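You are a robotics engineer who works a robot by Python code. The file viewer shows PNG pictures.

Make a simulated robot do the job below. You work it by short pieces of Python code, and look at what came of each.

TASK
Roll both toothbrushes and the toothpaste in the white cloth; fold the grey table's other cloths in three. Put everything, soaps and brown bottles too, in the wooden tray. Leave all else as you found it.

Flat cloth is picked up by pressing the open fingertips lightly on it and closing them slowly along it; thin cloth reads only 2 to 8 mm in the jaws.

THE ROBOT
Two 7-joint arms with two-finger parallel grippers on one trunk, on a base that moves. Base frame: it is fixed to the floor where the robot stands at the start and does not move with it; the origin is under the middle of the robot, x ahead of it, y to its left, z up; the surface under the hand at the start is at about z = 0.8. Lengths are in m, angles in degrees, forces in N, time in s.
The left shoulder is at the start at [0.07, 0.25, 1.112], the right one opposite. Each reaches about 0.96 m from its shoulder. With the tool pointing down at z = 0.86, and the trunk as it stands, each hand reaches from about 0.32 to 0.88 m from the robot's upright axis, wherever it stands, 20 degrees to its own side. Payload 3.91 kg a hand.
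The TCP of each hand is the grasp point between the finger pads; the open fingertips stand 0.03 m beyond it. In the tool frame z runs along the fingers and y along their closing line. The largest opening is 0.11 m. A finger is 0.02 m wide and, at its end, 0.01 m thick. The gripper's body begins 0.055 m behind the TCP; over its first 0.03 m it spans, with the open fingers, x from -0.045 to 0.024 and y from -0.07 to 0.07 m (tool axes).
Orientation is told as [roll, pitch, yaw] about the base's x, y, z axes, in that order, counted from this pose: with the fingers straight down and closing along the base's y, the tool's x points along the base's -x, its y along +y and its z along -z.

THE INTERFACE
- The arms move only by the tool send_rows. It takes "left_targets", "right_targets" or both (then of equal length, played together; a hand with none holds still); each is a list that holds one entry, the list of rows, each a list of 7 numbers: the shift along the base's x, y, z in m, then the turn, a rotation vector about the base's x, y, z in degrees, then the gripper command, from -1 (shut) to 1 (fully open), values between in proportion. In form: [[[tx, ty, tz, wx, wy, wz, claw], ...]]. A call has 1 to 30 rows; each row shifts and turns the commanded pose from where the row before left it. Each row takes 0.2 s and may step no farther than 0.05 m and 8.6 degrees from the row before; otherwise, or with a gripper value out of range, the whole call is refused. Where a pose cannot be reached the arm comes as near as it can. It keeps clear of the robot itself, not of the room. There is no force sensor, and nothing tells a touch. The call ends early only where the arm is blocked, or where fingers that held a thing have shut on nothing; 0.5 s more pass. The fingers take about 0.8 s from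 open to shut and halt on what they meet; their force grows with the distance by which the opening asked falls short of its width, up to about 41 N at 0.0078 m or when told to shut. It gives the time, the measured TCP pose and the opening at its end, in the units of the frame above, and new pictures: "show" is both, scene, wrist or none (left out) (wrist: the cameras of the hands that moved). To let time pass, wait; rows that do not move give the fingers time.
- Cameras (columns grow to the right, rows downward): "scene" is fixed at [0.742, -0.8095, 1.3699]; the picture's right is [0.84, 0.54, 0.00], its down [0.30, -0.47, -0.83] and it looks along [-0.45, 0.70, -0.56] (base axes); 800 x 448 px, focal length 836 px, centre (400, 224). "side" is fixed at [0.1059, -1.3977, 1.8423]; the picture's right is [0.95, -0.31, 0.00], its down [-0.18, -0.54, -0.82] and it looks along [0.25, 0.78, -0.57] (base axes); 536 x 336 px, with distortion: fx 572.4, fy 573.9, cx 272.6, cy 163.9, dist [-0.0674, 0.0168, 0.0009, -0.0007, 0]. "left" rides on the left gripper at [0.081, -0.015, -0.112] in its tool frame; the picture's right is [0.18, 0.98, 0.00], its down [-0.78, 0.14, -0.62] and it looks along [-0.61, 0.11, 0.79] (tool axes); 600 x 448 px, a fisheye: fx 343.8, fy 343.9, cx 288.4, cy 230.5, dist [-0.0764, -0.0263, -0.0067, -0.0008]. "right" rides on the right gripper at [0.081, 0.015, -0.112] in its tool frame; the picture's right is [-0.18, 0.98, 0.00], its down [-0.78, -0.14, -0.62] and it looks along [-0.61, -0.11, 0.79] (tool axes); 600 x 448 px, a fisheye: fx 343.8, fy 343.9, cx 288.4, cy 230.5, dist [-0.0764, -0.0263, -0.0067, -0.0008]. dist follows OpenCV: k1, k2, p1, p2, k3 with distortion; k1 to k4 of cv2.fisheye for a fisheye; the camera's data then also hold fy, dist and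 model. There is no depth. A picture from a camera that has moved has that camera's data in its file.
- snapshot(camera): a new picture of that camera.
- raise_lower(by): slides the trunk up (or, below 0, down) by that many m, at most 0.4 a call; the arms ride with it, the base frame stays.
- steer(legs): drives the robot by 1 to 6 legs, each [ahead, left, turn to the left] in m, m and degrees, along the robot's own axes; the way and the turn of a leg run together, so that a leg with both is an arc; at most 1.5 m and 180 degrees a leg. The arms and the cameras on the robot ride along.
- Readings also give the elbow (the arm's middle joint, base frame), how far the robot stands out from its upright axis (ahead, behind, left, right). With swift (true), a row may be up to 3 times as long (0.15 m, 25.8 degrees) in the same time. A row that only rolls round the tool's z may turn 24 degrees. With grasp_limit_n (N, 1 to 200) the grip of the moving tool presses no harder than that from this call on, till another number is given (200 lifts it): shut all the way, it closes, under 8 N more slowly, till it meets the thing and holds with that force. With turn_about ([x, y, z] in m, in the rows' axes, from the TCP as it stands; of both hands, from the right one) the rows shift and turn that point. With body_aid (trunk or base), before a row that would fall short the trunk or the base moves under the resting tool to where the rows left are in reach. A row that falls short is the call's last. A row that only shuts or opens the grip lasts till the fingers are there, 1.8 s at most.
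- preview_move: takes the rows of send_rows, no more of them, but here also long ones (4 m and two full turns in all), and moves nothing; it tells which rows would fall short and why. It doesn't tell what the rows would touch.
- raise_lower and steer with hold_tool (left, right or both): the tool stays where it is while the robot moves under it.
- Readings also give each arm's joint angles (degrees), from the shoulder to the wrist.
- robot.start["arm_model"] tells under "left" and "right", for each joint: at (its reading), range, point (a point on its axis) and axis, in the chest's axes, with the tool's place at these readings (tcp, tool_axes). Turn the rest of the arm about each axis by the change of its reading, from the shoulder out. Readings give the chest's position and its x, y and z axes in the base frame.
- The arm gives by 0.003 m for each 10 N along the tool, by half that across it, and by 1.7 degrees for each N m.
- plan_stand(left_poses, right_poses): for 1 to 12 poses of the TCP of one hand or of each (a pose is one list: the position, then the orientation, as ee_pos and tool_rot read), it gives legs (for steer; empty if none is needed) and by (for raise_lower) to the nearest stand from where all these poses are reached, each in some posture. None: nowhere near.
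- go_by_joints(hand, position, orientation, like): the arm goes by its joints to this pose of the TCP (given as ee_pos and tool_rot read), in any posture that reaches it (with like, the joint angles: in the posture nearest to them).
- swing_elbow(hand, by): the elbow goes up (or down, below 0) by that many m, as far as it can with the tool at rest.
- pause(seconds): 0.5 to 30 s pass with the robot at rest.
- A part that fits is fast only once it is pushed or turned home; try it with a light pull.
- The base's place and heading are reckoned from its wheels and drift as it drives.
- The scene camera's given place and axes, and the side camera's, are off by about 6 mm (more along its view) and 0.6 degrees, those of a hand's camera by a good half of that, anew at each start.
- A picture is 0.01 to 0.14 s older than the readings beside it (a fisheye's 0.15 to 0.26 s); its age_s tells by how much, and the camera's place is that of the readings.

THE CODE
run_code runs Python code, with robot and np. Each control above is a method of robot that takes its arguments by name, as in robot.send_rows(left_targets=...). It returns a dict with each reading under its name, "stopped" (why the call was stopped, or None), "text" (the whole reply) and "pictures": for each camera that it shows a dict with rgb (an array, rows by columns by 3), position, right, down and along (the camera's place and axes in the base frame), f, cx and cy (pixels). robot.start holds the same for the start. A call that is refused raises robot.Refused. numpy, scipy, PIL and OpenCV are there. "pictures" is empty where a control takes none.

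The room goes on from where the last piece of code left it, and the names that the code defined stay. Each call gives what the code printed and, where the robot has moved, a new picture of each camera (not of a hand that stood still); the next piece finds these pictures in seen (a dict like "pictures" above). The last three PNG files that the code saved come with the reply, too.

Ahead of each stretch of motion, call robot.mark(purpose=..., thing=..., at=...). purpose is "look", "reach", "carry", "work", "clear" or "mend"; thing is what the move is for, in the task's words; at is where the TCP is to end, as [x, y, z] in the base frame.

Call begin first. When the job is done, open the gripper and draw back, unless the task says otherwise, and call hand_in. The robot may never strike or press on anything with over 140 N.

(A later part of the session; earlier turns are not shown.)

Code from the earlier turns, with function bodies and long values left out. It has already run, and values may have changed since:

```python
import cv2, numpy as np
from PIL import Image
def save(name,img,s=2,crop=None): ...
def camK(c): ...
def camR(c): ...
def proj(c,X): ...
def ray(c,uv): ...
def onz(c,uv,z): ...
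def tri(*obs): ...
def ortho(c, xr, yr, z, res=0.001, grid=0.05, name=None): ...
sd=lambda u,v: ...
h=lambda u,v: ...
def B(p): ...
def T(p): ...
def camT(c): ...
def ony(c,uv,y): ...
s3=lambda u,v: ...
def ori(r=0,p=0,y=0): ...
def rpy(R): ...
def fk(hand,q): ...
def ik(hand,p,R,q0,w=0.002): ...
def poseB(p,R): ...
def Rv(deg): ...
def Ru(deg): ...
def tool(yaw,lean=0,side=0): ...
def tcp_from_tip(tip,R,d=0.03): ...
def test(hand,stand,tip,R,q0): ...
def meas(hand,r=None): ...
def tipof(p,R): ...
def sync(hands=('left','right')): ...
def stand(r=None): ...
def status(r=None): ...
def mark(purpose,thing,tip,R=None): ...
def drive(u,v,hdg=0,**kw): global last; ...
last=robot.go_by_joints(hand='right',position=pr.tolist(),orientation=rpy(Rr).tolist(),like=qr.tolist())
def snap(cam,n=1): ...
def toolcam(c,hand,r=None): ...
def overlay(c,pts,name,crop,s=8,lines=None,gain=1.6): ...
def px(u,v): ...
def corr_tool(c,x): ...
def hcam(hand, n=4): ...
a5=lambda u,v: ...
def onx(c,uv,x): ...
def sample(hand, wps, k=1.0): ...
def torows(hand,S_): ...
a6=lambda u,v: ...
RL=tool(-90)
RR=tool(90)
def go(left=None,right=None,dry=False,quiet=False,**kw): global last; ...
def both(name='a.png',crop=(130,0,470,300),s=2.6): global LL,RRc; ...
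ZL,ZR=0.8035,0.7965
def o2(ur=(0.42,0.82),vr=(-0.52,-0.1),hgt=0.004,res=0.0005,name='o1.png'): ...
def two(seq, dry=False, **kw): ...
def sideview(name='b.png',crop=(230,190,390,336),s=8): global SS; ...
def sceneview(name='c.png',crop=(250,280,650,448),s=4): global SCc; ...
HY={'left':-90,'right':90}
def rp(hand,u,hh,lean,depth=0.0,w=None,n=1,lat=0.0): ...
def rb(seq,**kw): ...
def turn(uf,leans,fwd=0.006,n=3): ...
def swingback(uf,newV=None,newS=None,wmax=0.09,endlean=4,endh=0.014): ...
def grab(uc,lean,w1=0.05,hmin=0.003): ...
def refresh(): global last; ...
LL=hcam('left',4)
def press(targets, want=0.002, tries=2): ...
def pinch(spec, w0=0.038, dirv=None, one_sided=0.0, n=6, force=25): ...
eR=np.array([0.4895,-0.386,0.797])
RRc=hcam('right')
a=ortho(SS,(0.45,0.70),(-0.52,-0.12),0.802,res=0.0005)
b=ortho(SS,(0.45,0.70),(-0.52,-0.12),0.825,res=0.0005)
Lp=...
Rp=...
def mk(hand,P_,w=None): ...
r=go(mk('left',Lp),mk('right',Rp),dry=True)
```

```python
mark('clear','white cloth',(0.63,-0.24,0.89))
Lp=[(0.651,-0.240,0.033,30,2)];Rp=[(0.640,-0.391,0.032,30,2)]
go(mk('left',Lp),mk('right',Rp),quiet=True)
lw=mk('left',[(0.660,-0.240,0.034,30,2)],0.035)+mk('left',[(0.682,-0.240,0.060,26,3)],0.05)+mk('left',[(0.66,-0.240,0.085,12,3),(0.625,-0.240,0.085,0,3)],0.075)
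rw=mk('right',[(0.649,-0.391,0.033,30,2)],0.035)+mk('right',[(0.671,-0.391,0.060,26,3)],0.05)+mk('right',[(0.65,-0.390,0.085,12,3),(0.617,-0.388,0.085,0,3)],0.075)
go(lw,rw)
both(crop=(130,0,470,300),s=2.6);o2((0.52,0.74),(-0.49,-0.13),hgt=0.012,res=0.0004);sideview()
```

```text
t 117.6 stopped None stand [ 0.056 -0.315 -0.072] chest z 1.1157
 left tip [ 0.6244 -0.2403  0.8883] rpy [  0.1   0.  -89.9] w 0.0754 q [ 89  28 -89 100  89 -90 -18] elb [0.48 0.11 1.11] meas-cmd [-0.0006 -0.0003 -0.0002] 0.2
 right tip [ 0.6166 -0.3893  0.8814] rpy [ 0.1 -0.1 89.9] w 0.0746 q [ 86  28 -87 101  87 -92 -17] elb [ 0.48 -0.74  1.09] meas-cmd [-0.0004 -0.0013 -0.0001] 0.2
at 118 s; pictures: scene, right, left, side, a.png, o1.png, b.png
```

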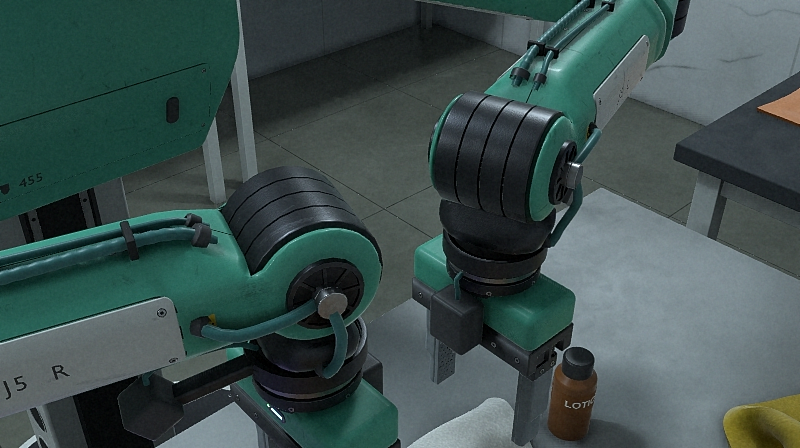

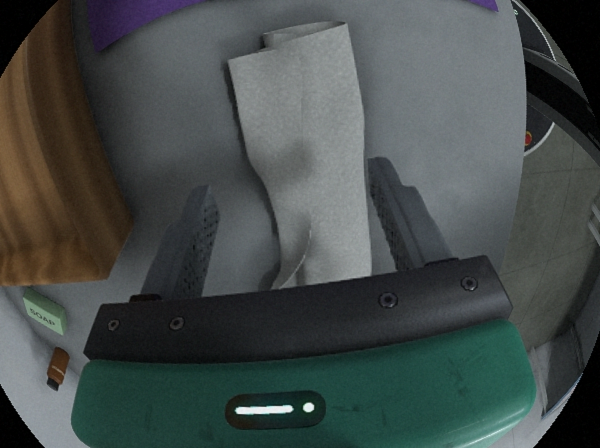

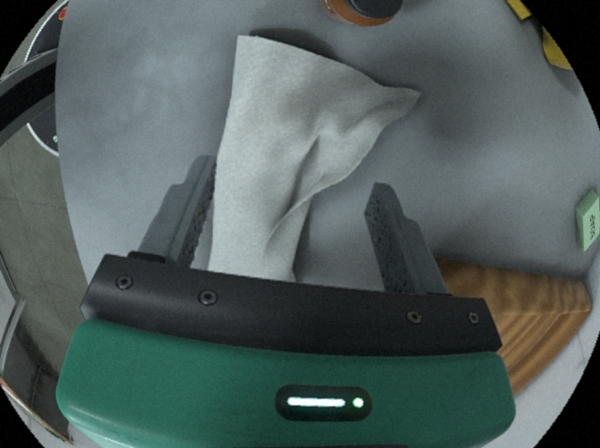

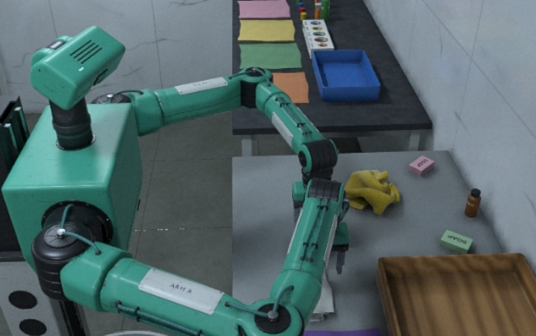

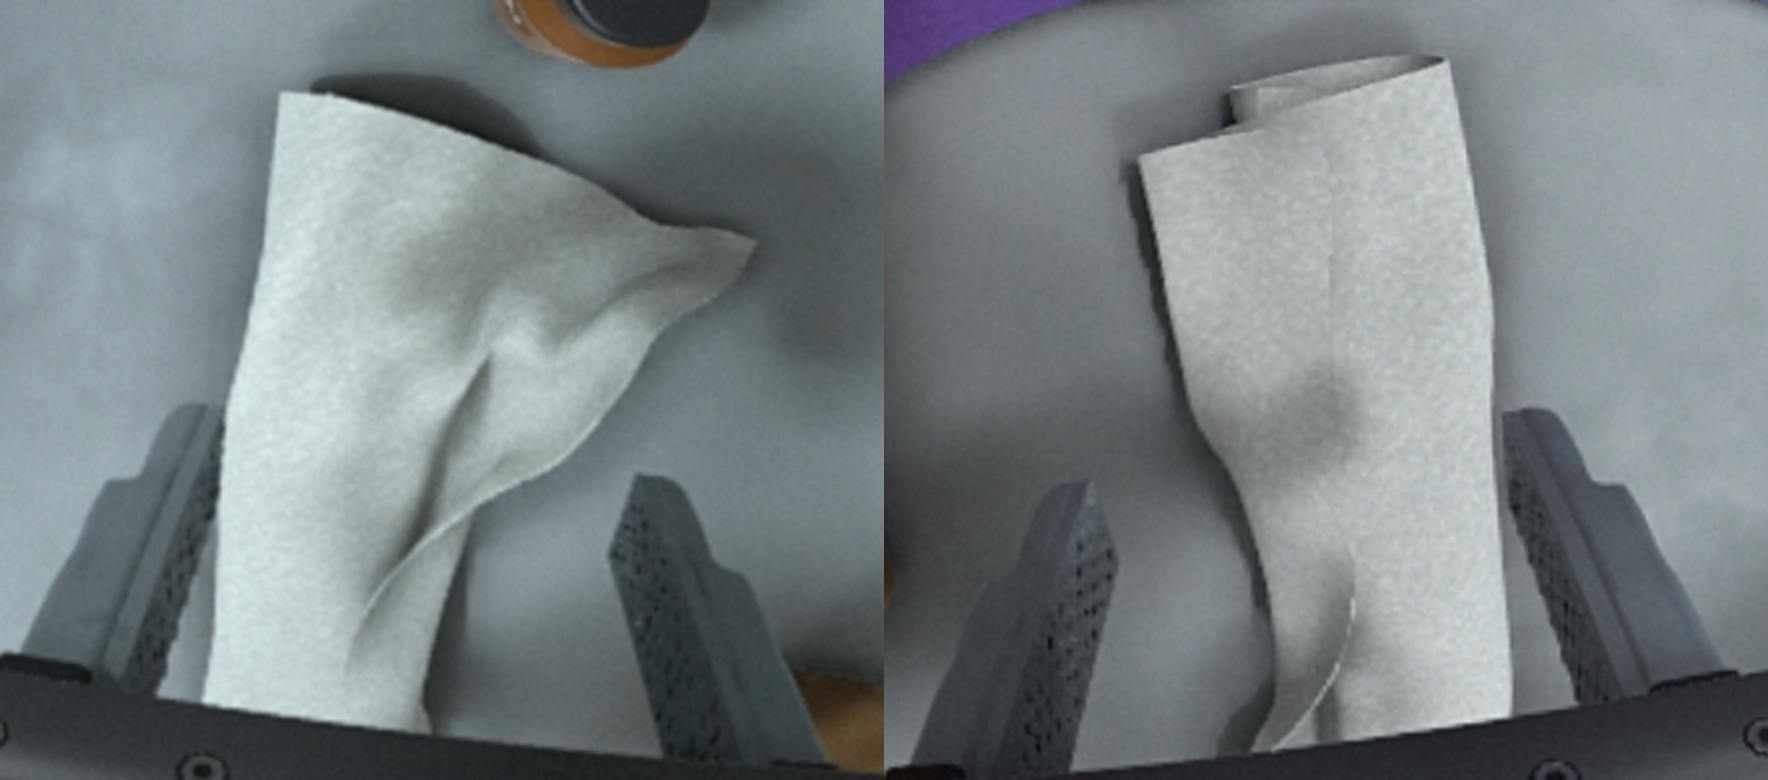

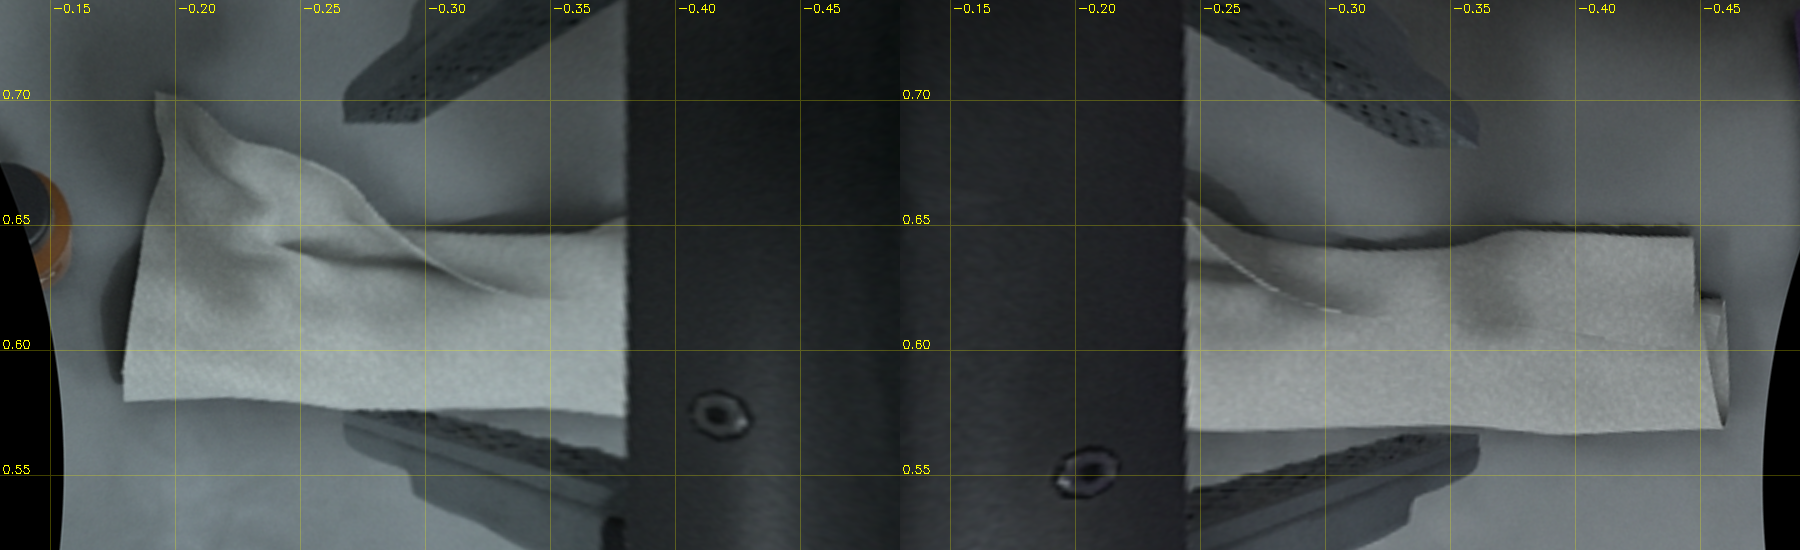

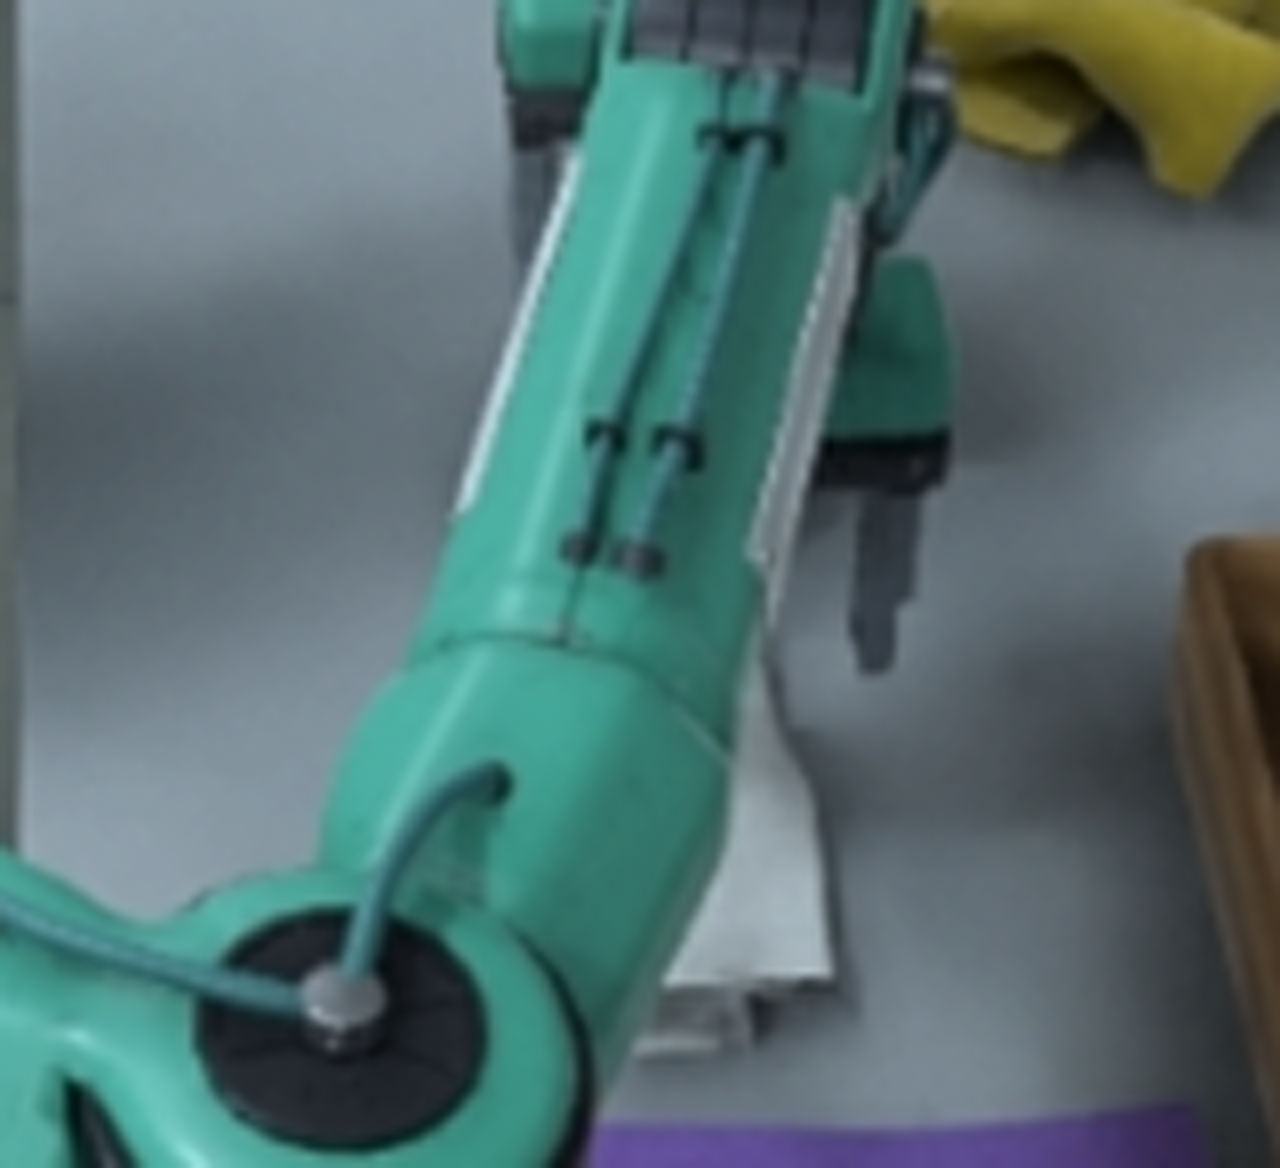

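```python
Rs=tool(90,0,20)
rw=[((0.620,-0.32,ZR+0.075),tool(90,0,12),0.03,3),((0.620,-0.272,ZR+0.05),Rs,0.0,3),((0.624,-0.272,ZR+0.037),Rs,0.0,2)]
lw=[((0.615,-0.20,ZL+0.10),RL,0.075,5)]
sweep=[((0.648,-0.288,ZR+0.030),Rs,0.0,3),((0.657,-0.335,ZR+0.022),Rs,0.0,4),((0.659,-0.39,ZR+0.016),tool(90,0,12),0.0,4),((0.664,-0.432,ZR+0.014),tool(90,0,6),0.0,3)]
r=go(lw,rw+sweep,dry=True)
if 'every row' in r['text']:
    mark('mend','white cloth',(0.624,-0.272,0.834),Rs)
    go(lw,rw,grasp_limit_n=30)
    both(crop=(130,0,470,300),s=2.6);sideview()
```

```text
22 rows: every row is in reach
t 119.7 stopped None stand [ 0.056 -0.315 -0.072] chest z 1.1162
 left tip [ 0.6144 -0.2002  0.9041] rpy [  0.    0.  -89.9] w 0.0754 q [ 90  34 -89 104  90 -91 -20] elb [0.47 0.14 1.12] meas-cmd [-0.0006 -0.0002  0.0006] 0.1
 right tip [ 0.6237 -0.273   0.8326] rpy [  0.1 -20.2  89.8] w 0.0057 q [ 76  22 -83  96  83 -73 -18] elb [ 0.49 -0.7   1.03] meas-cmd [-0.0003 -0.0011 -0.0009] 0.3
at 120 s; pictures: scene, right, left, side, a.png, b.png
```

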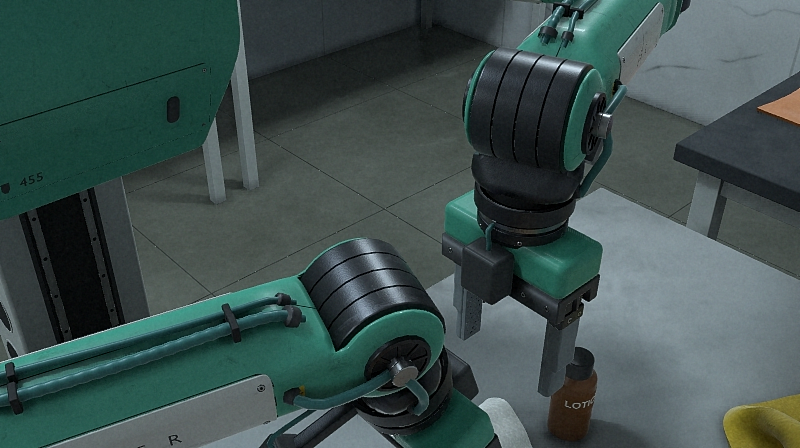

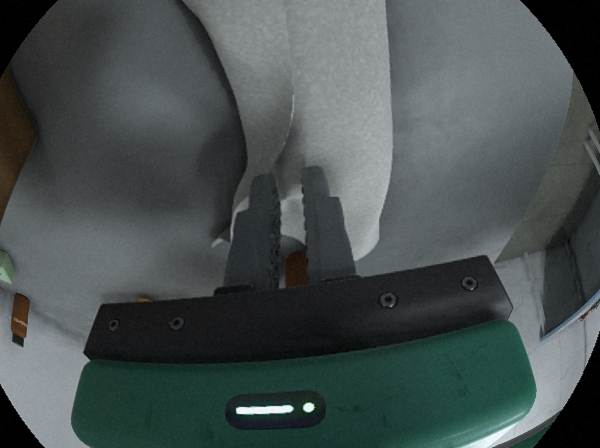

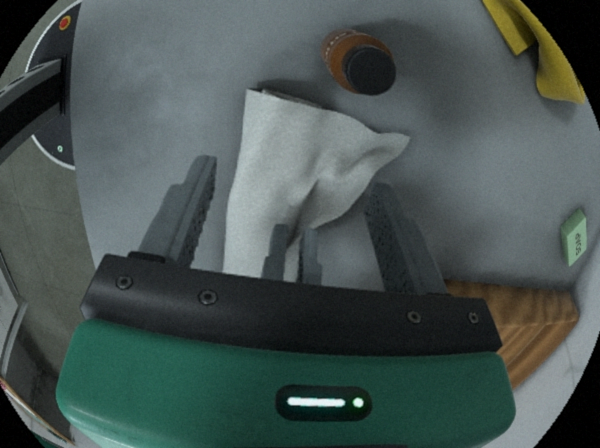

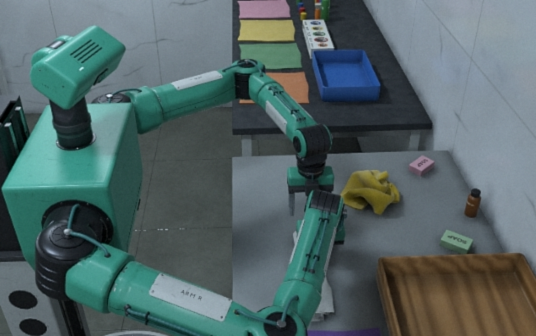

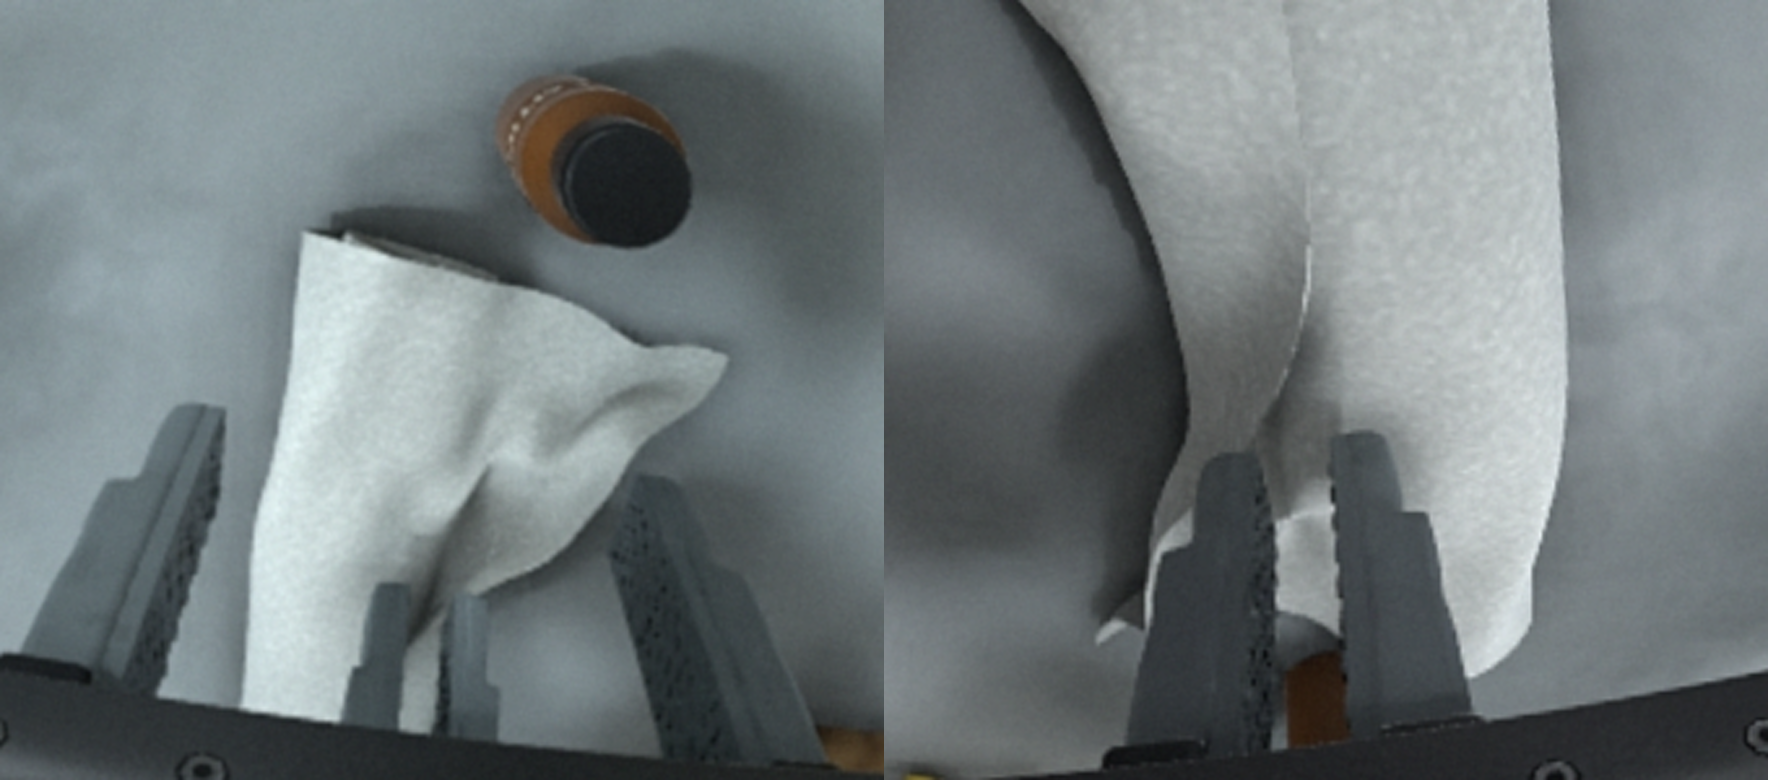

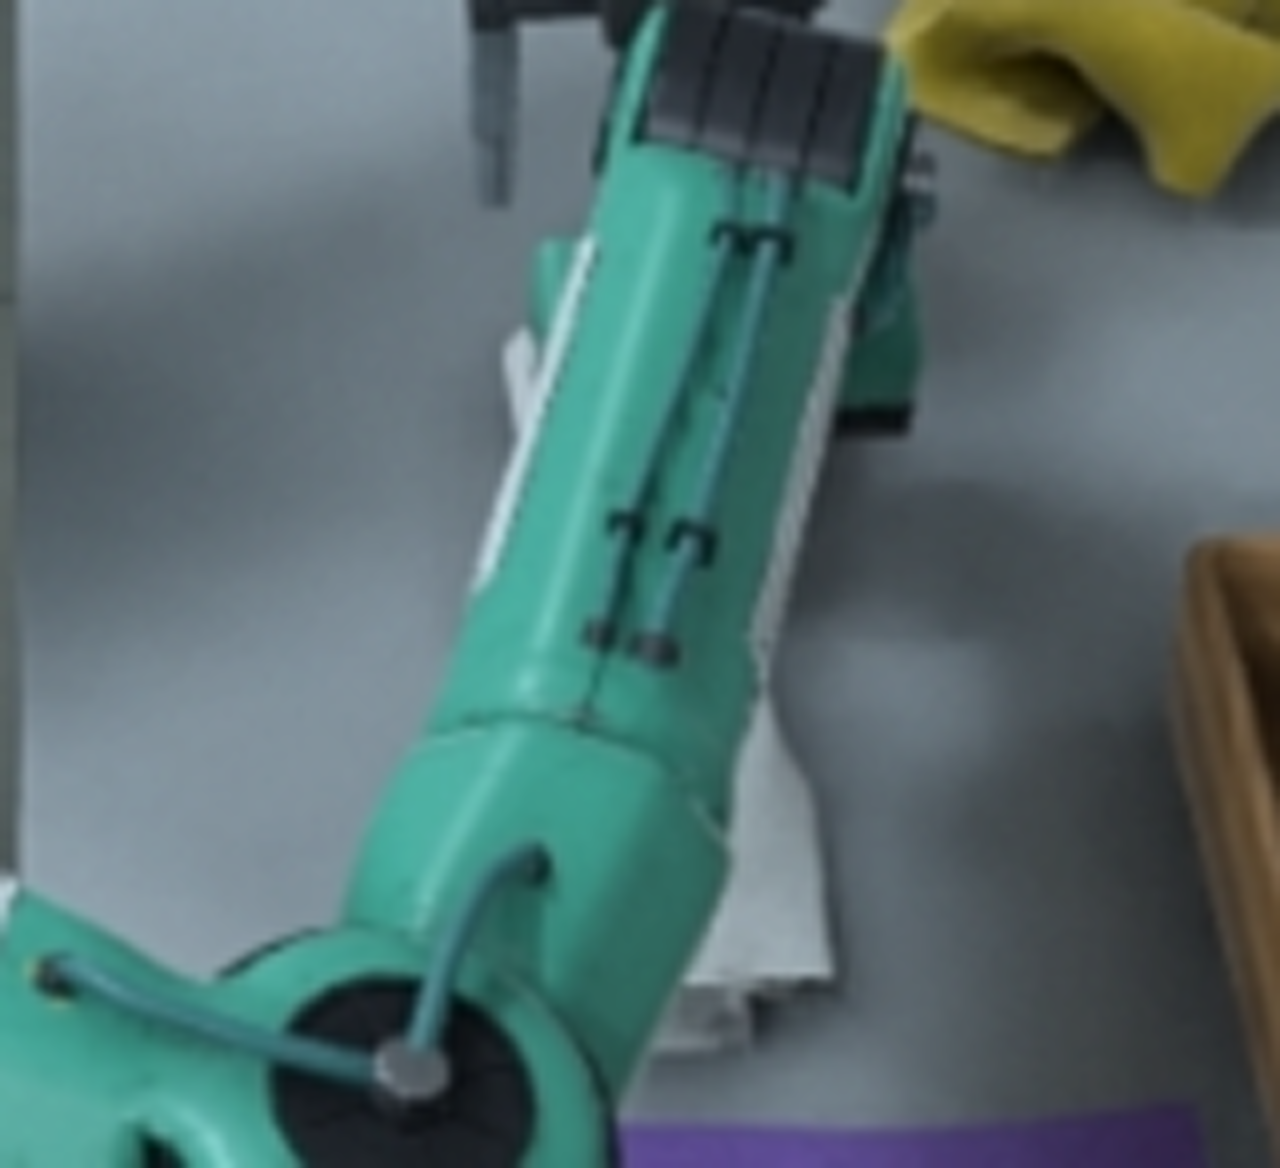

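```python
refresh();status()
q=lambda u,v:(130+(u+.5)/2.6-.5,(v+.5)/2.6-.5)
def shift(c,d):
    c=dict(c);c['position']=c['position']+np.array(d);return c
# right fingertips seen by the left camera, to tie the two arms' readings
p,R=meas('right');w=last['right_width']
for sy in (1,-1):
    X=p+R@np.array([-0.01,sy*w/2,0.03]);print(sy,X.round(4),(proj(LL,X+[0.008,0,0.007])[0]-[130,0])*2.6)
Ls=shift(LL,[-0.008,0,-0.007])
def densify(P_,n=30):
    P_=np.array(P_,float);t=np.linspace(0,len(P_)-1,n*len(P_));return np.c_[np.interp(t,range(len(P_)),P_[:,0]),np.interp(t,range(len(P_)),P_[:,1])]
EL=[(620,470),(590,515),(560,548),(520,575),(480,592),(440,615),(412,643)]
ER=densify([(1310,250),(1303,320),(1285,380),(1262,430),(1225,475),(1185,520),(1152,560),(1148,620)])
for e in EL:
    best=min(((tri((Ls,q(*e)),(RRc,q(a-884,b))),(a,b)) for a,b in ER),key=lambda t:t[0][1].sum())
    print(e,best[0][0]-[0,0,ZR],best[0][1],np.round(best[1]))
```

```text
t 120.2 stopped None stand [ 0.056 -0.315 -0.072] chest z 1.1162
 left tip [ 0.6144 -0.2003  0.904 ] rpy [  0.    0.  -89.9] w 0.0754 q [ 90  34 -89 104  90 -91 -20] elb [0.47 0.14 1.12] meas-cmd [-0.0006 -0.0003  0.0005] 0.1
 right tip [ 0.6241 -0.2731  0.8328] rpy [  0.1 -20.2  89.8] w 0.0000 q [ 76  22 -83  96  84 -73 -18] elb [ 0.49 -0.7   1.03] meas-cmd [ 0.0002 -0.0012 -0.0007] 0.3
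1 [ 0.6242 -0.2637  0.8363] [442.5506006  574.73100936]
-1 [ 0.6242 -0.2637  0.8363] [442.5506006  574.73100936]
(620, 470) [ 0.6676 -0.227   0.0284] [0. 0.] [1148.  615.]
(590, 515) [ 0.6624 -0.2416  0.031 ] [0. 0.] [1150.  588.]
(560, 548) [ 0.6568 -0.2541  0.0312] [0.0001 0.0001] [1158.  553.]
(520, 575) [ 0.6476 -0.265   0.0322] [0. 0.] [1186.  519.]
(480, 592) [ 0.6376 -0.2742  0.0308] [0. 0.] [1224.  476.]
(440, 615) [ 0.6277 -0.2853  0.0303] [0. 0.] [1264.  425.]
(412, 643) [ 0.6213 -0.2976  0.0306] [0. 0.] [1288.  371.]
at 120 s; pictures: scene, right, side
```

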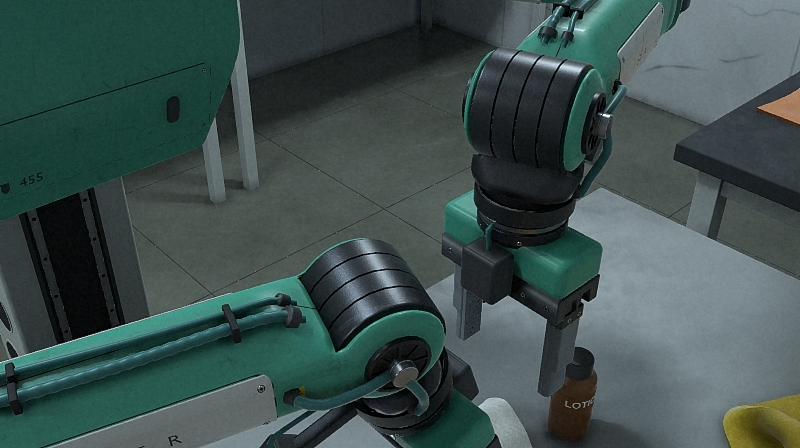

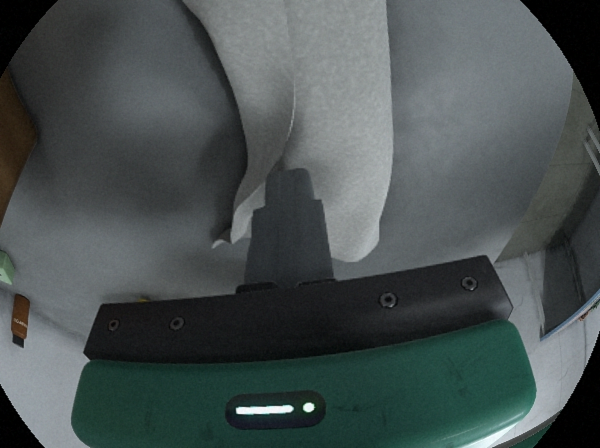

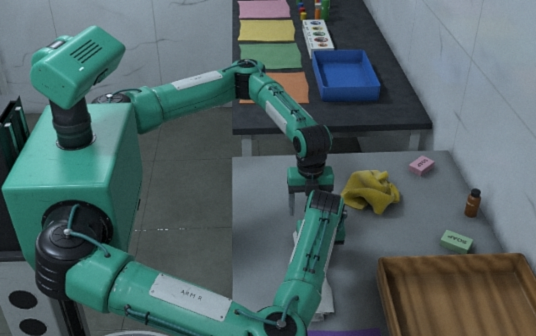

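```python
sweep=[((0.635,-0.253,ZR+0.034),Rs,0.0,2),((0.641,-0.253,ZR+0.019),Rs,0.0,2),((0.652,-0.282,ZR+0.016),Rs,0.0,3),((0.656,-0.335,ZR+0.014),Rs,0.0,5),((0.659,-0.39,ZR+0.013),tool(90,0,12),0.0,5),((0.666,-0.43,ZR+0.012),tool(90,0,6),0.0,4),((0.66,-0.432,ZR+0.06),tool(90,0,0),0.02,3),((0.62,-0.425,ZR+0.085),RR,0.075,3)]
r=go(right=sweep,dry=True)
if 'every row' in r['text']:
    mark('mend','white cloth',(0.666,-0.43,0.81))
    go(right=sweep)
    both(crop=(130,0,470,300),s=2.6);o2((0.52,0.74),(-0.49,-0.13),hgt=0.012,res=0.0004)
```

```text
27 rows: every row is in reach
t 126.0 stopped None stand [ 0.056 -0.315 -0.072] chest z 1.1155
 left tip [ 0.6145 -0.2006  0.9041] rpy [  0.    0.  -89.9] w 0.0754 q [ 90  34 -89 104  90 -91 -20] elb [0.47 0.14 1.12] meas-cmd [-0.0005 -0.0006  0.0006] 0.1
 right tip [ 0.6195 -0.4267  0.8807] rpy [ 0.  0. 90.] w 0.0754 q [ 86  33 -87 103  87 -92 -20] elb [ 0.47 -0.77  1.09] meas-cmd [-0.0005 -0.0017 -0.0008] 0.0
at 126 s; pictures: scene, right, side, a.png, o1.png
```

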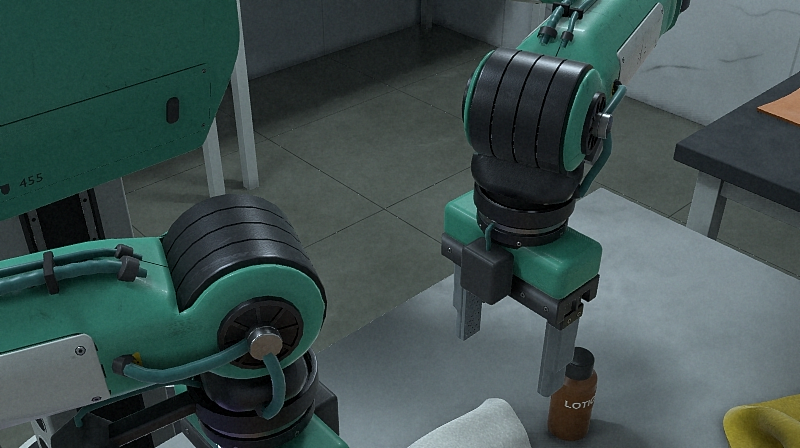

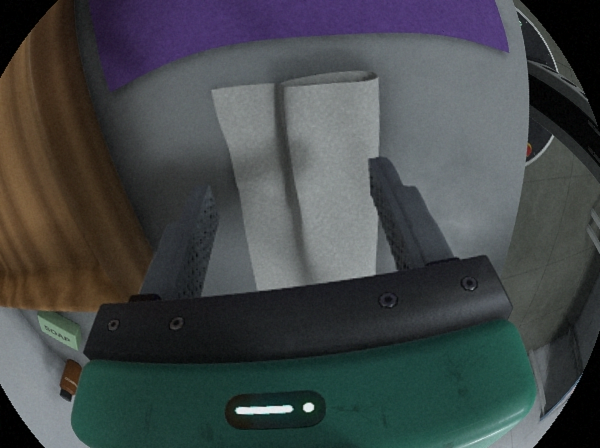

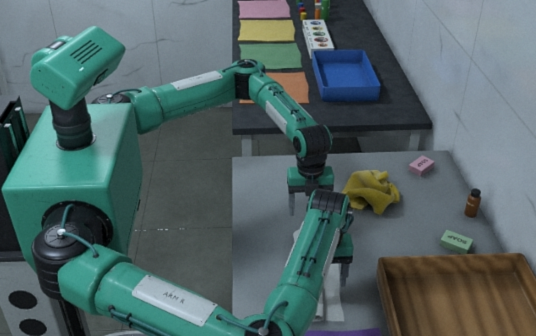

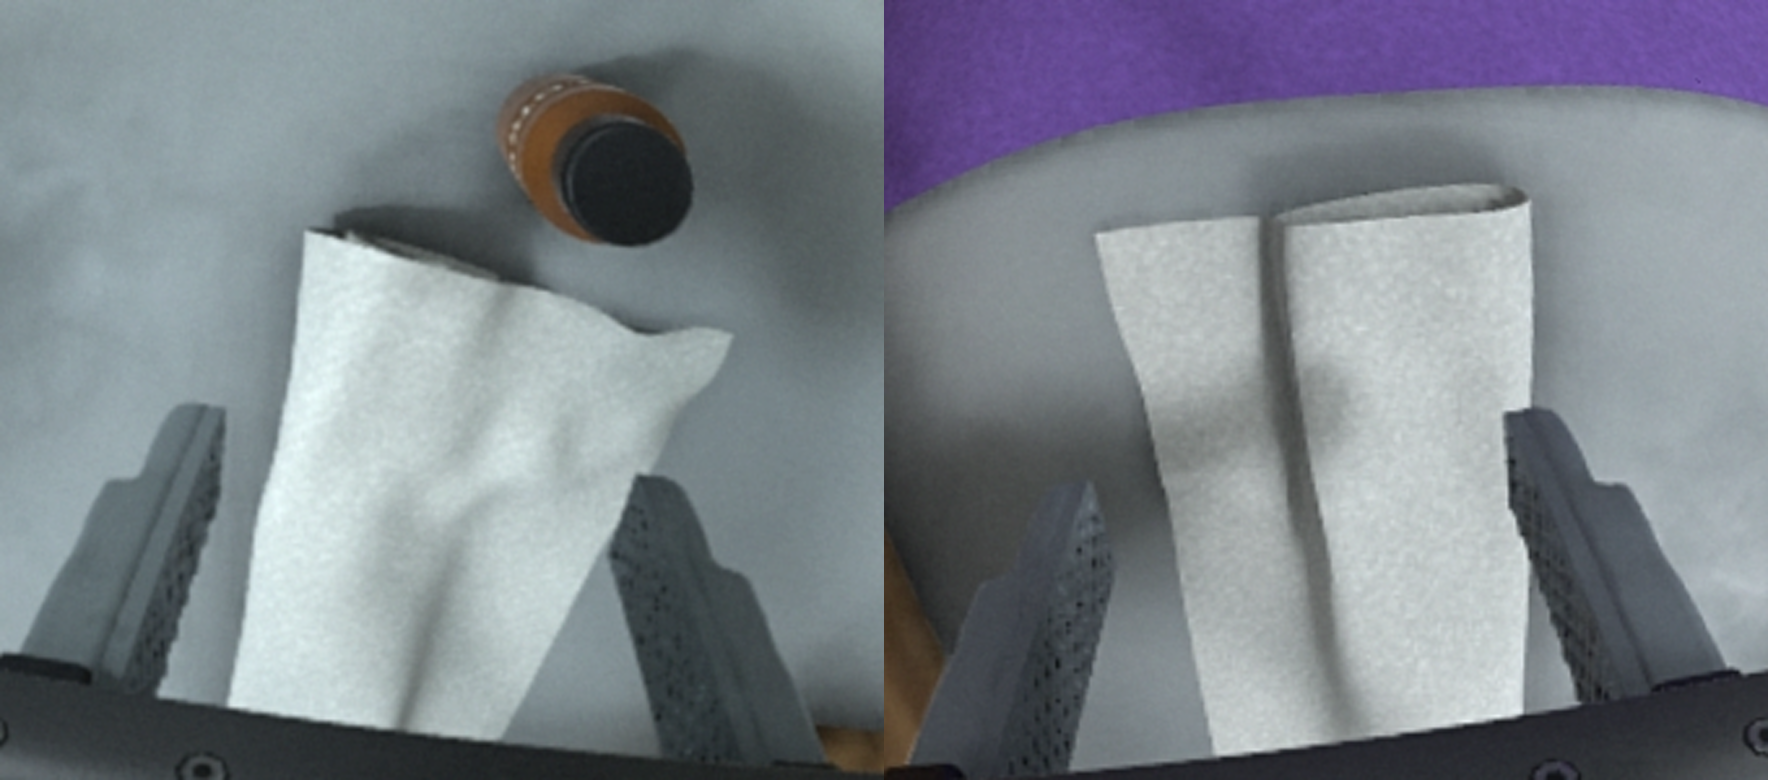

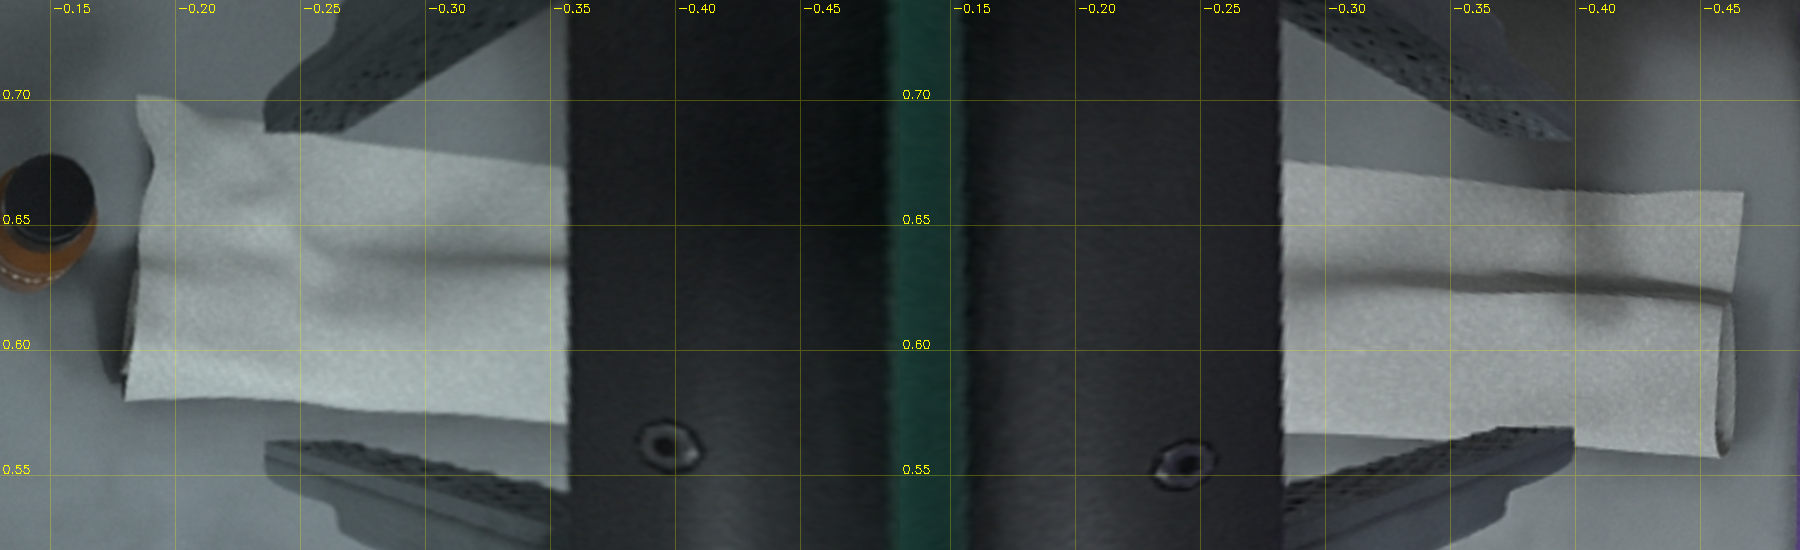

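```python
gL=np.array([0.608,-0.204,ZL+0.005]);gR=np.array([0.591,-0.434,0.7985+0.004])
mark('reach','white cloth roll',gL)
go([(gL+[0,0,0.035],RL,0.08,3),(gL,RL,0.08,3)],[(gR+[0,0,0.035],RR,0.085,3),(gR,RR,0.085,3)],quiet=True)
both(name='b.png',crop=(100,0,500,300),s=2.2)
mark('work','white cloth roll',gL)
go([(None,None,0.014,8),(None,None,0.0,1)],[(None,None,0.014,8),(None,None,0.0,1)],grasp_limit_n=14,quiet=True)
go([(None,None,0.0,1)],[(None,None,0.0,1)])
both(crop=(100,0,500,300),s=2.2)
```

```text
t 135.3 stopped None stand [ 0.056 -0.315 -0.072] chest z 1.1162
 left tip [ 0.6069 -0.2047  0.8096] rpy [ -0.2  -0.1 -90.1] w 0.0042 q [ 83  34 -93 104  82 -84 -19] elb [0.46 0.14 1.07] meas-cmd [-0.001  -0.0006  0.0011] 0.2
 right tip [ 0.5905 -0.4349  0.8031] rpy [-0.2 -0.1 90. ] w 0.0052 q [ 80  35 -91 107  79 -86 -18] elb [ 0.46 -0.78  1.05] meas-cmd [-0.0006 -0.0009  0.0006] 0.2
at 135 s; pictures: scene, right, left, side, b.png, a.png
```

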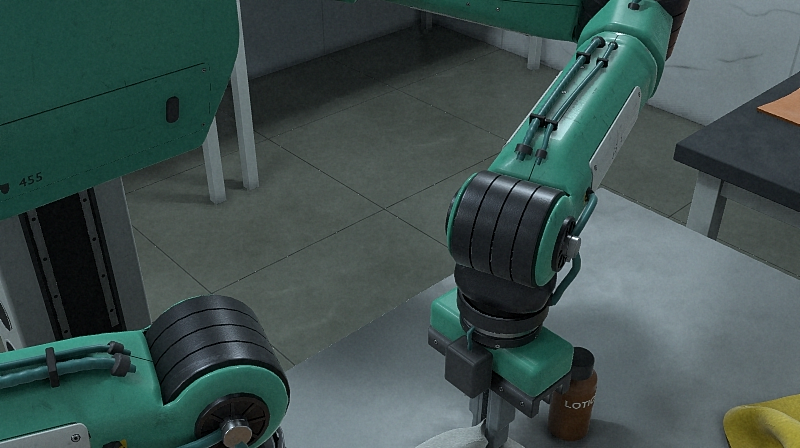

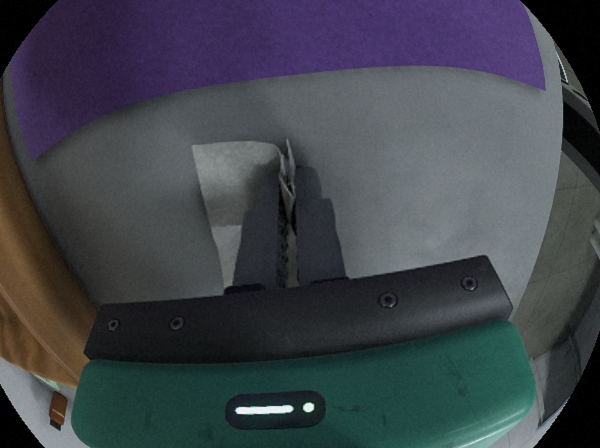

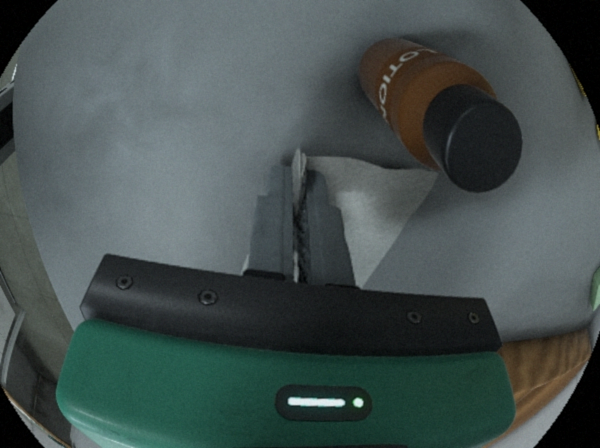

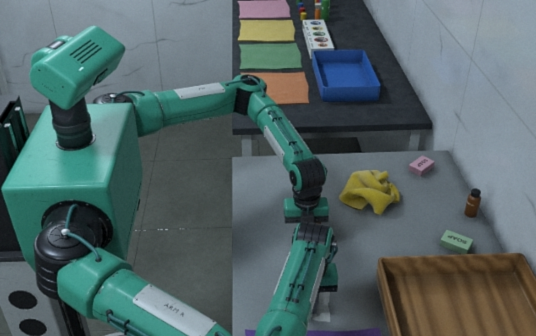

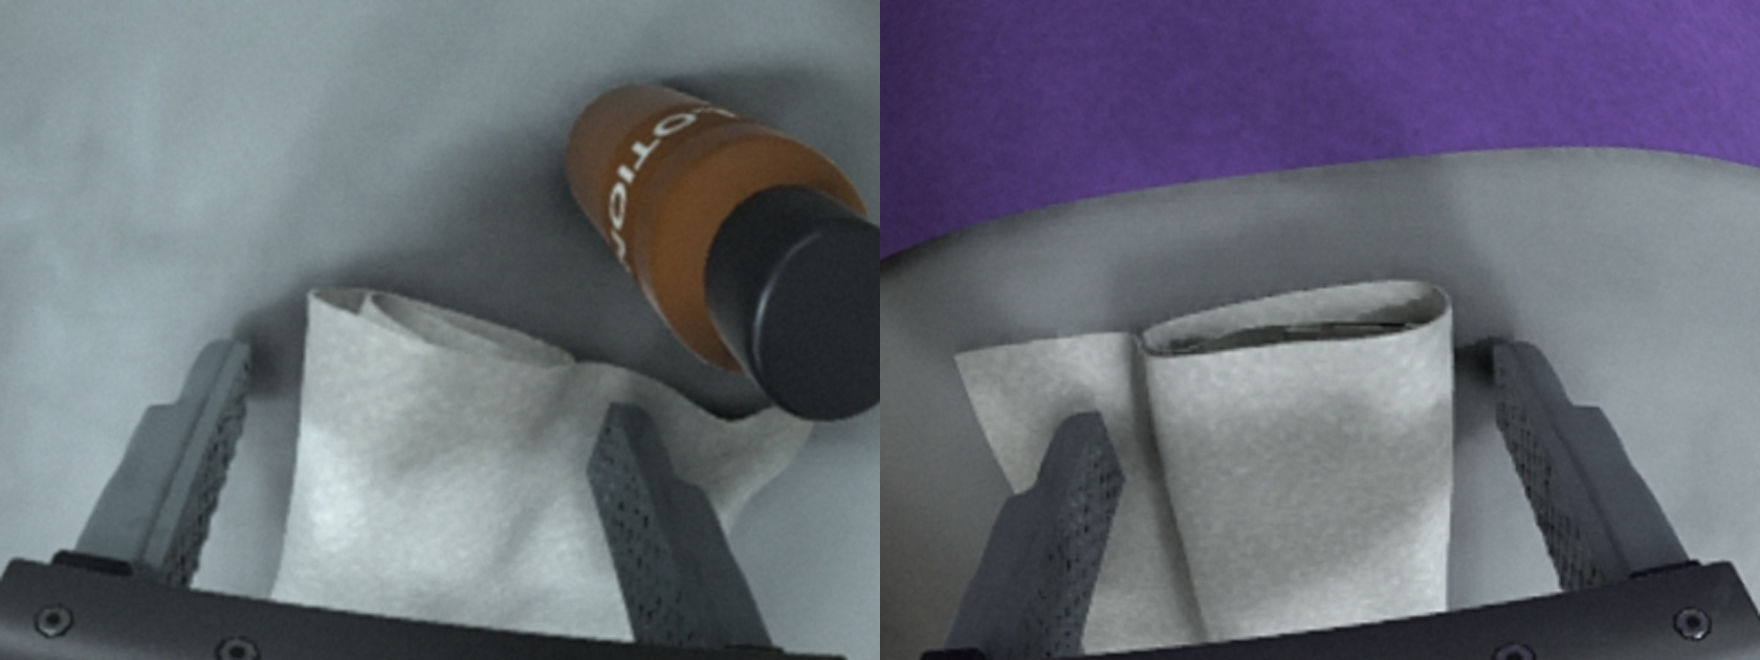

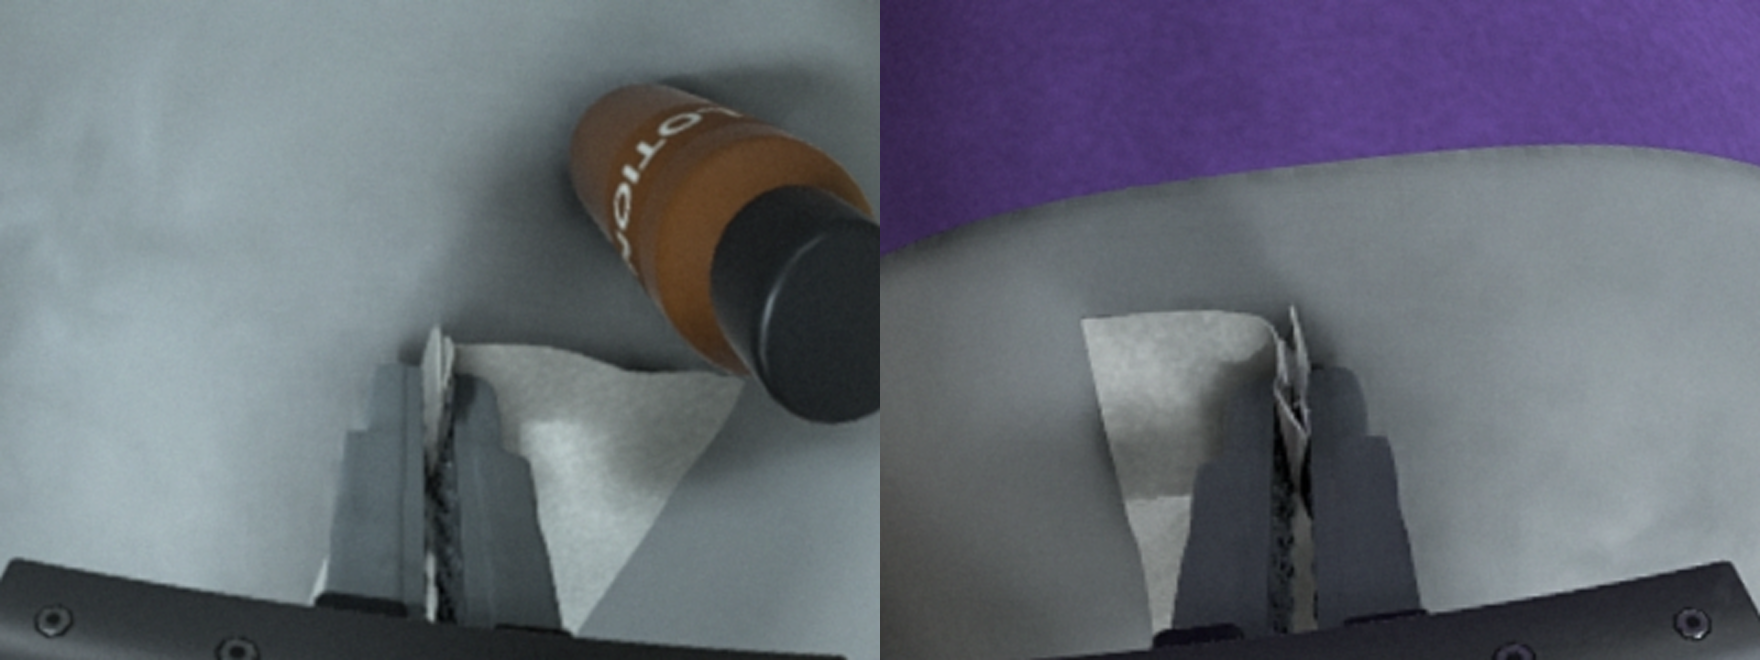

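```python
mark('work','white cloth roll',(0.60,-0.204,0.875))
go([((0.606,-0.204,ZL+0.035),tool(-90,5),None,3),((0.598,-0.204,ZL+0.075),tool(-90,14),None,4)],[((0.594,-0.434,0.7985+0.035),tool(90,5),None,3),((0.590,-0.434,0.7985+0.075),tool(90,14),None,4)])
both(crop=(100,0,500,300),s=2.2);sceneview(crop=(200,290,620,448),s=4);sideview()
```

```text
t 137.1 stopped None stand [ 0.056 -0.315 -0.072] chest z 1.1173
 left tip [ 0.5969 -0.2046  0.8789] rpy [-14.2  -0.1 -90.1] w 0.0042 q [ 87  32 -90  97 100 -95 -24] elb [0.47 0.12 1.1 ] meas-cmd [-0.001  -0.0005  0.0004] 0.2
 right tip [ 0.5896 -0.4356  0.8728] rpy [14.  0. 90.] w 0.0052 q [ 84  32 -86  99  98 -97 -23] elb [ 0.47 -0.76  1.08] meas-cmd [-0.0004 -0.0015 -0.0007] 0.0
at 137 s; pictures: scene, right, left, side, a.png, c.png, b.png
```

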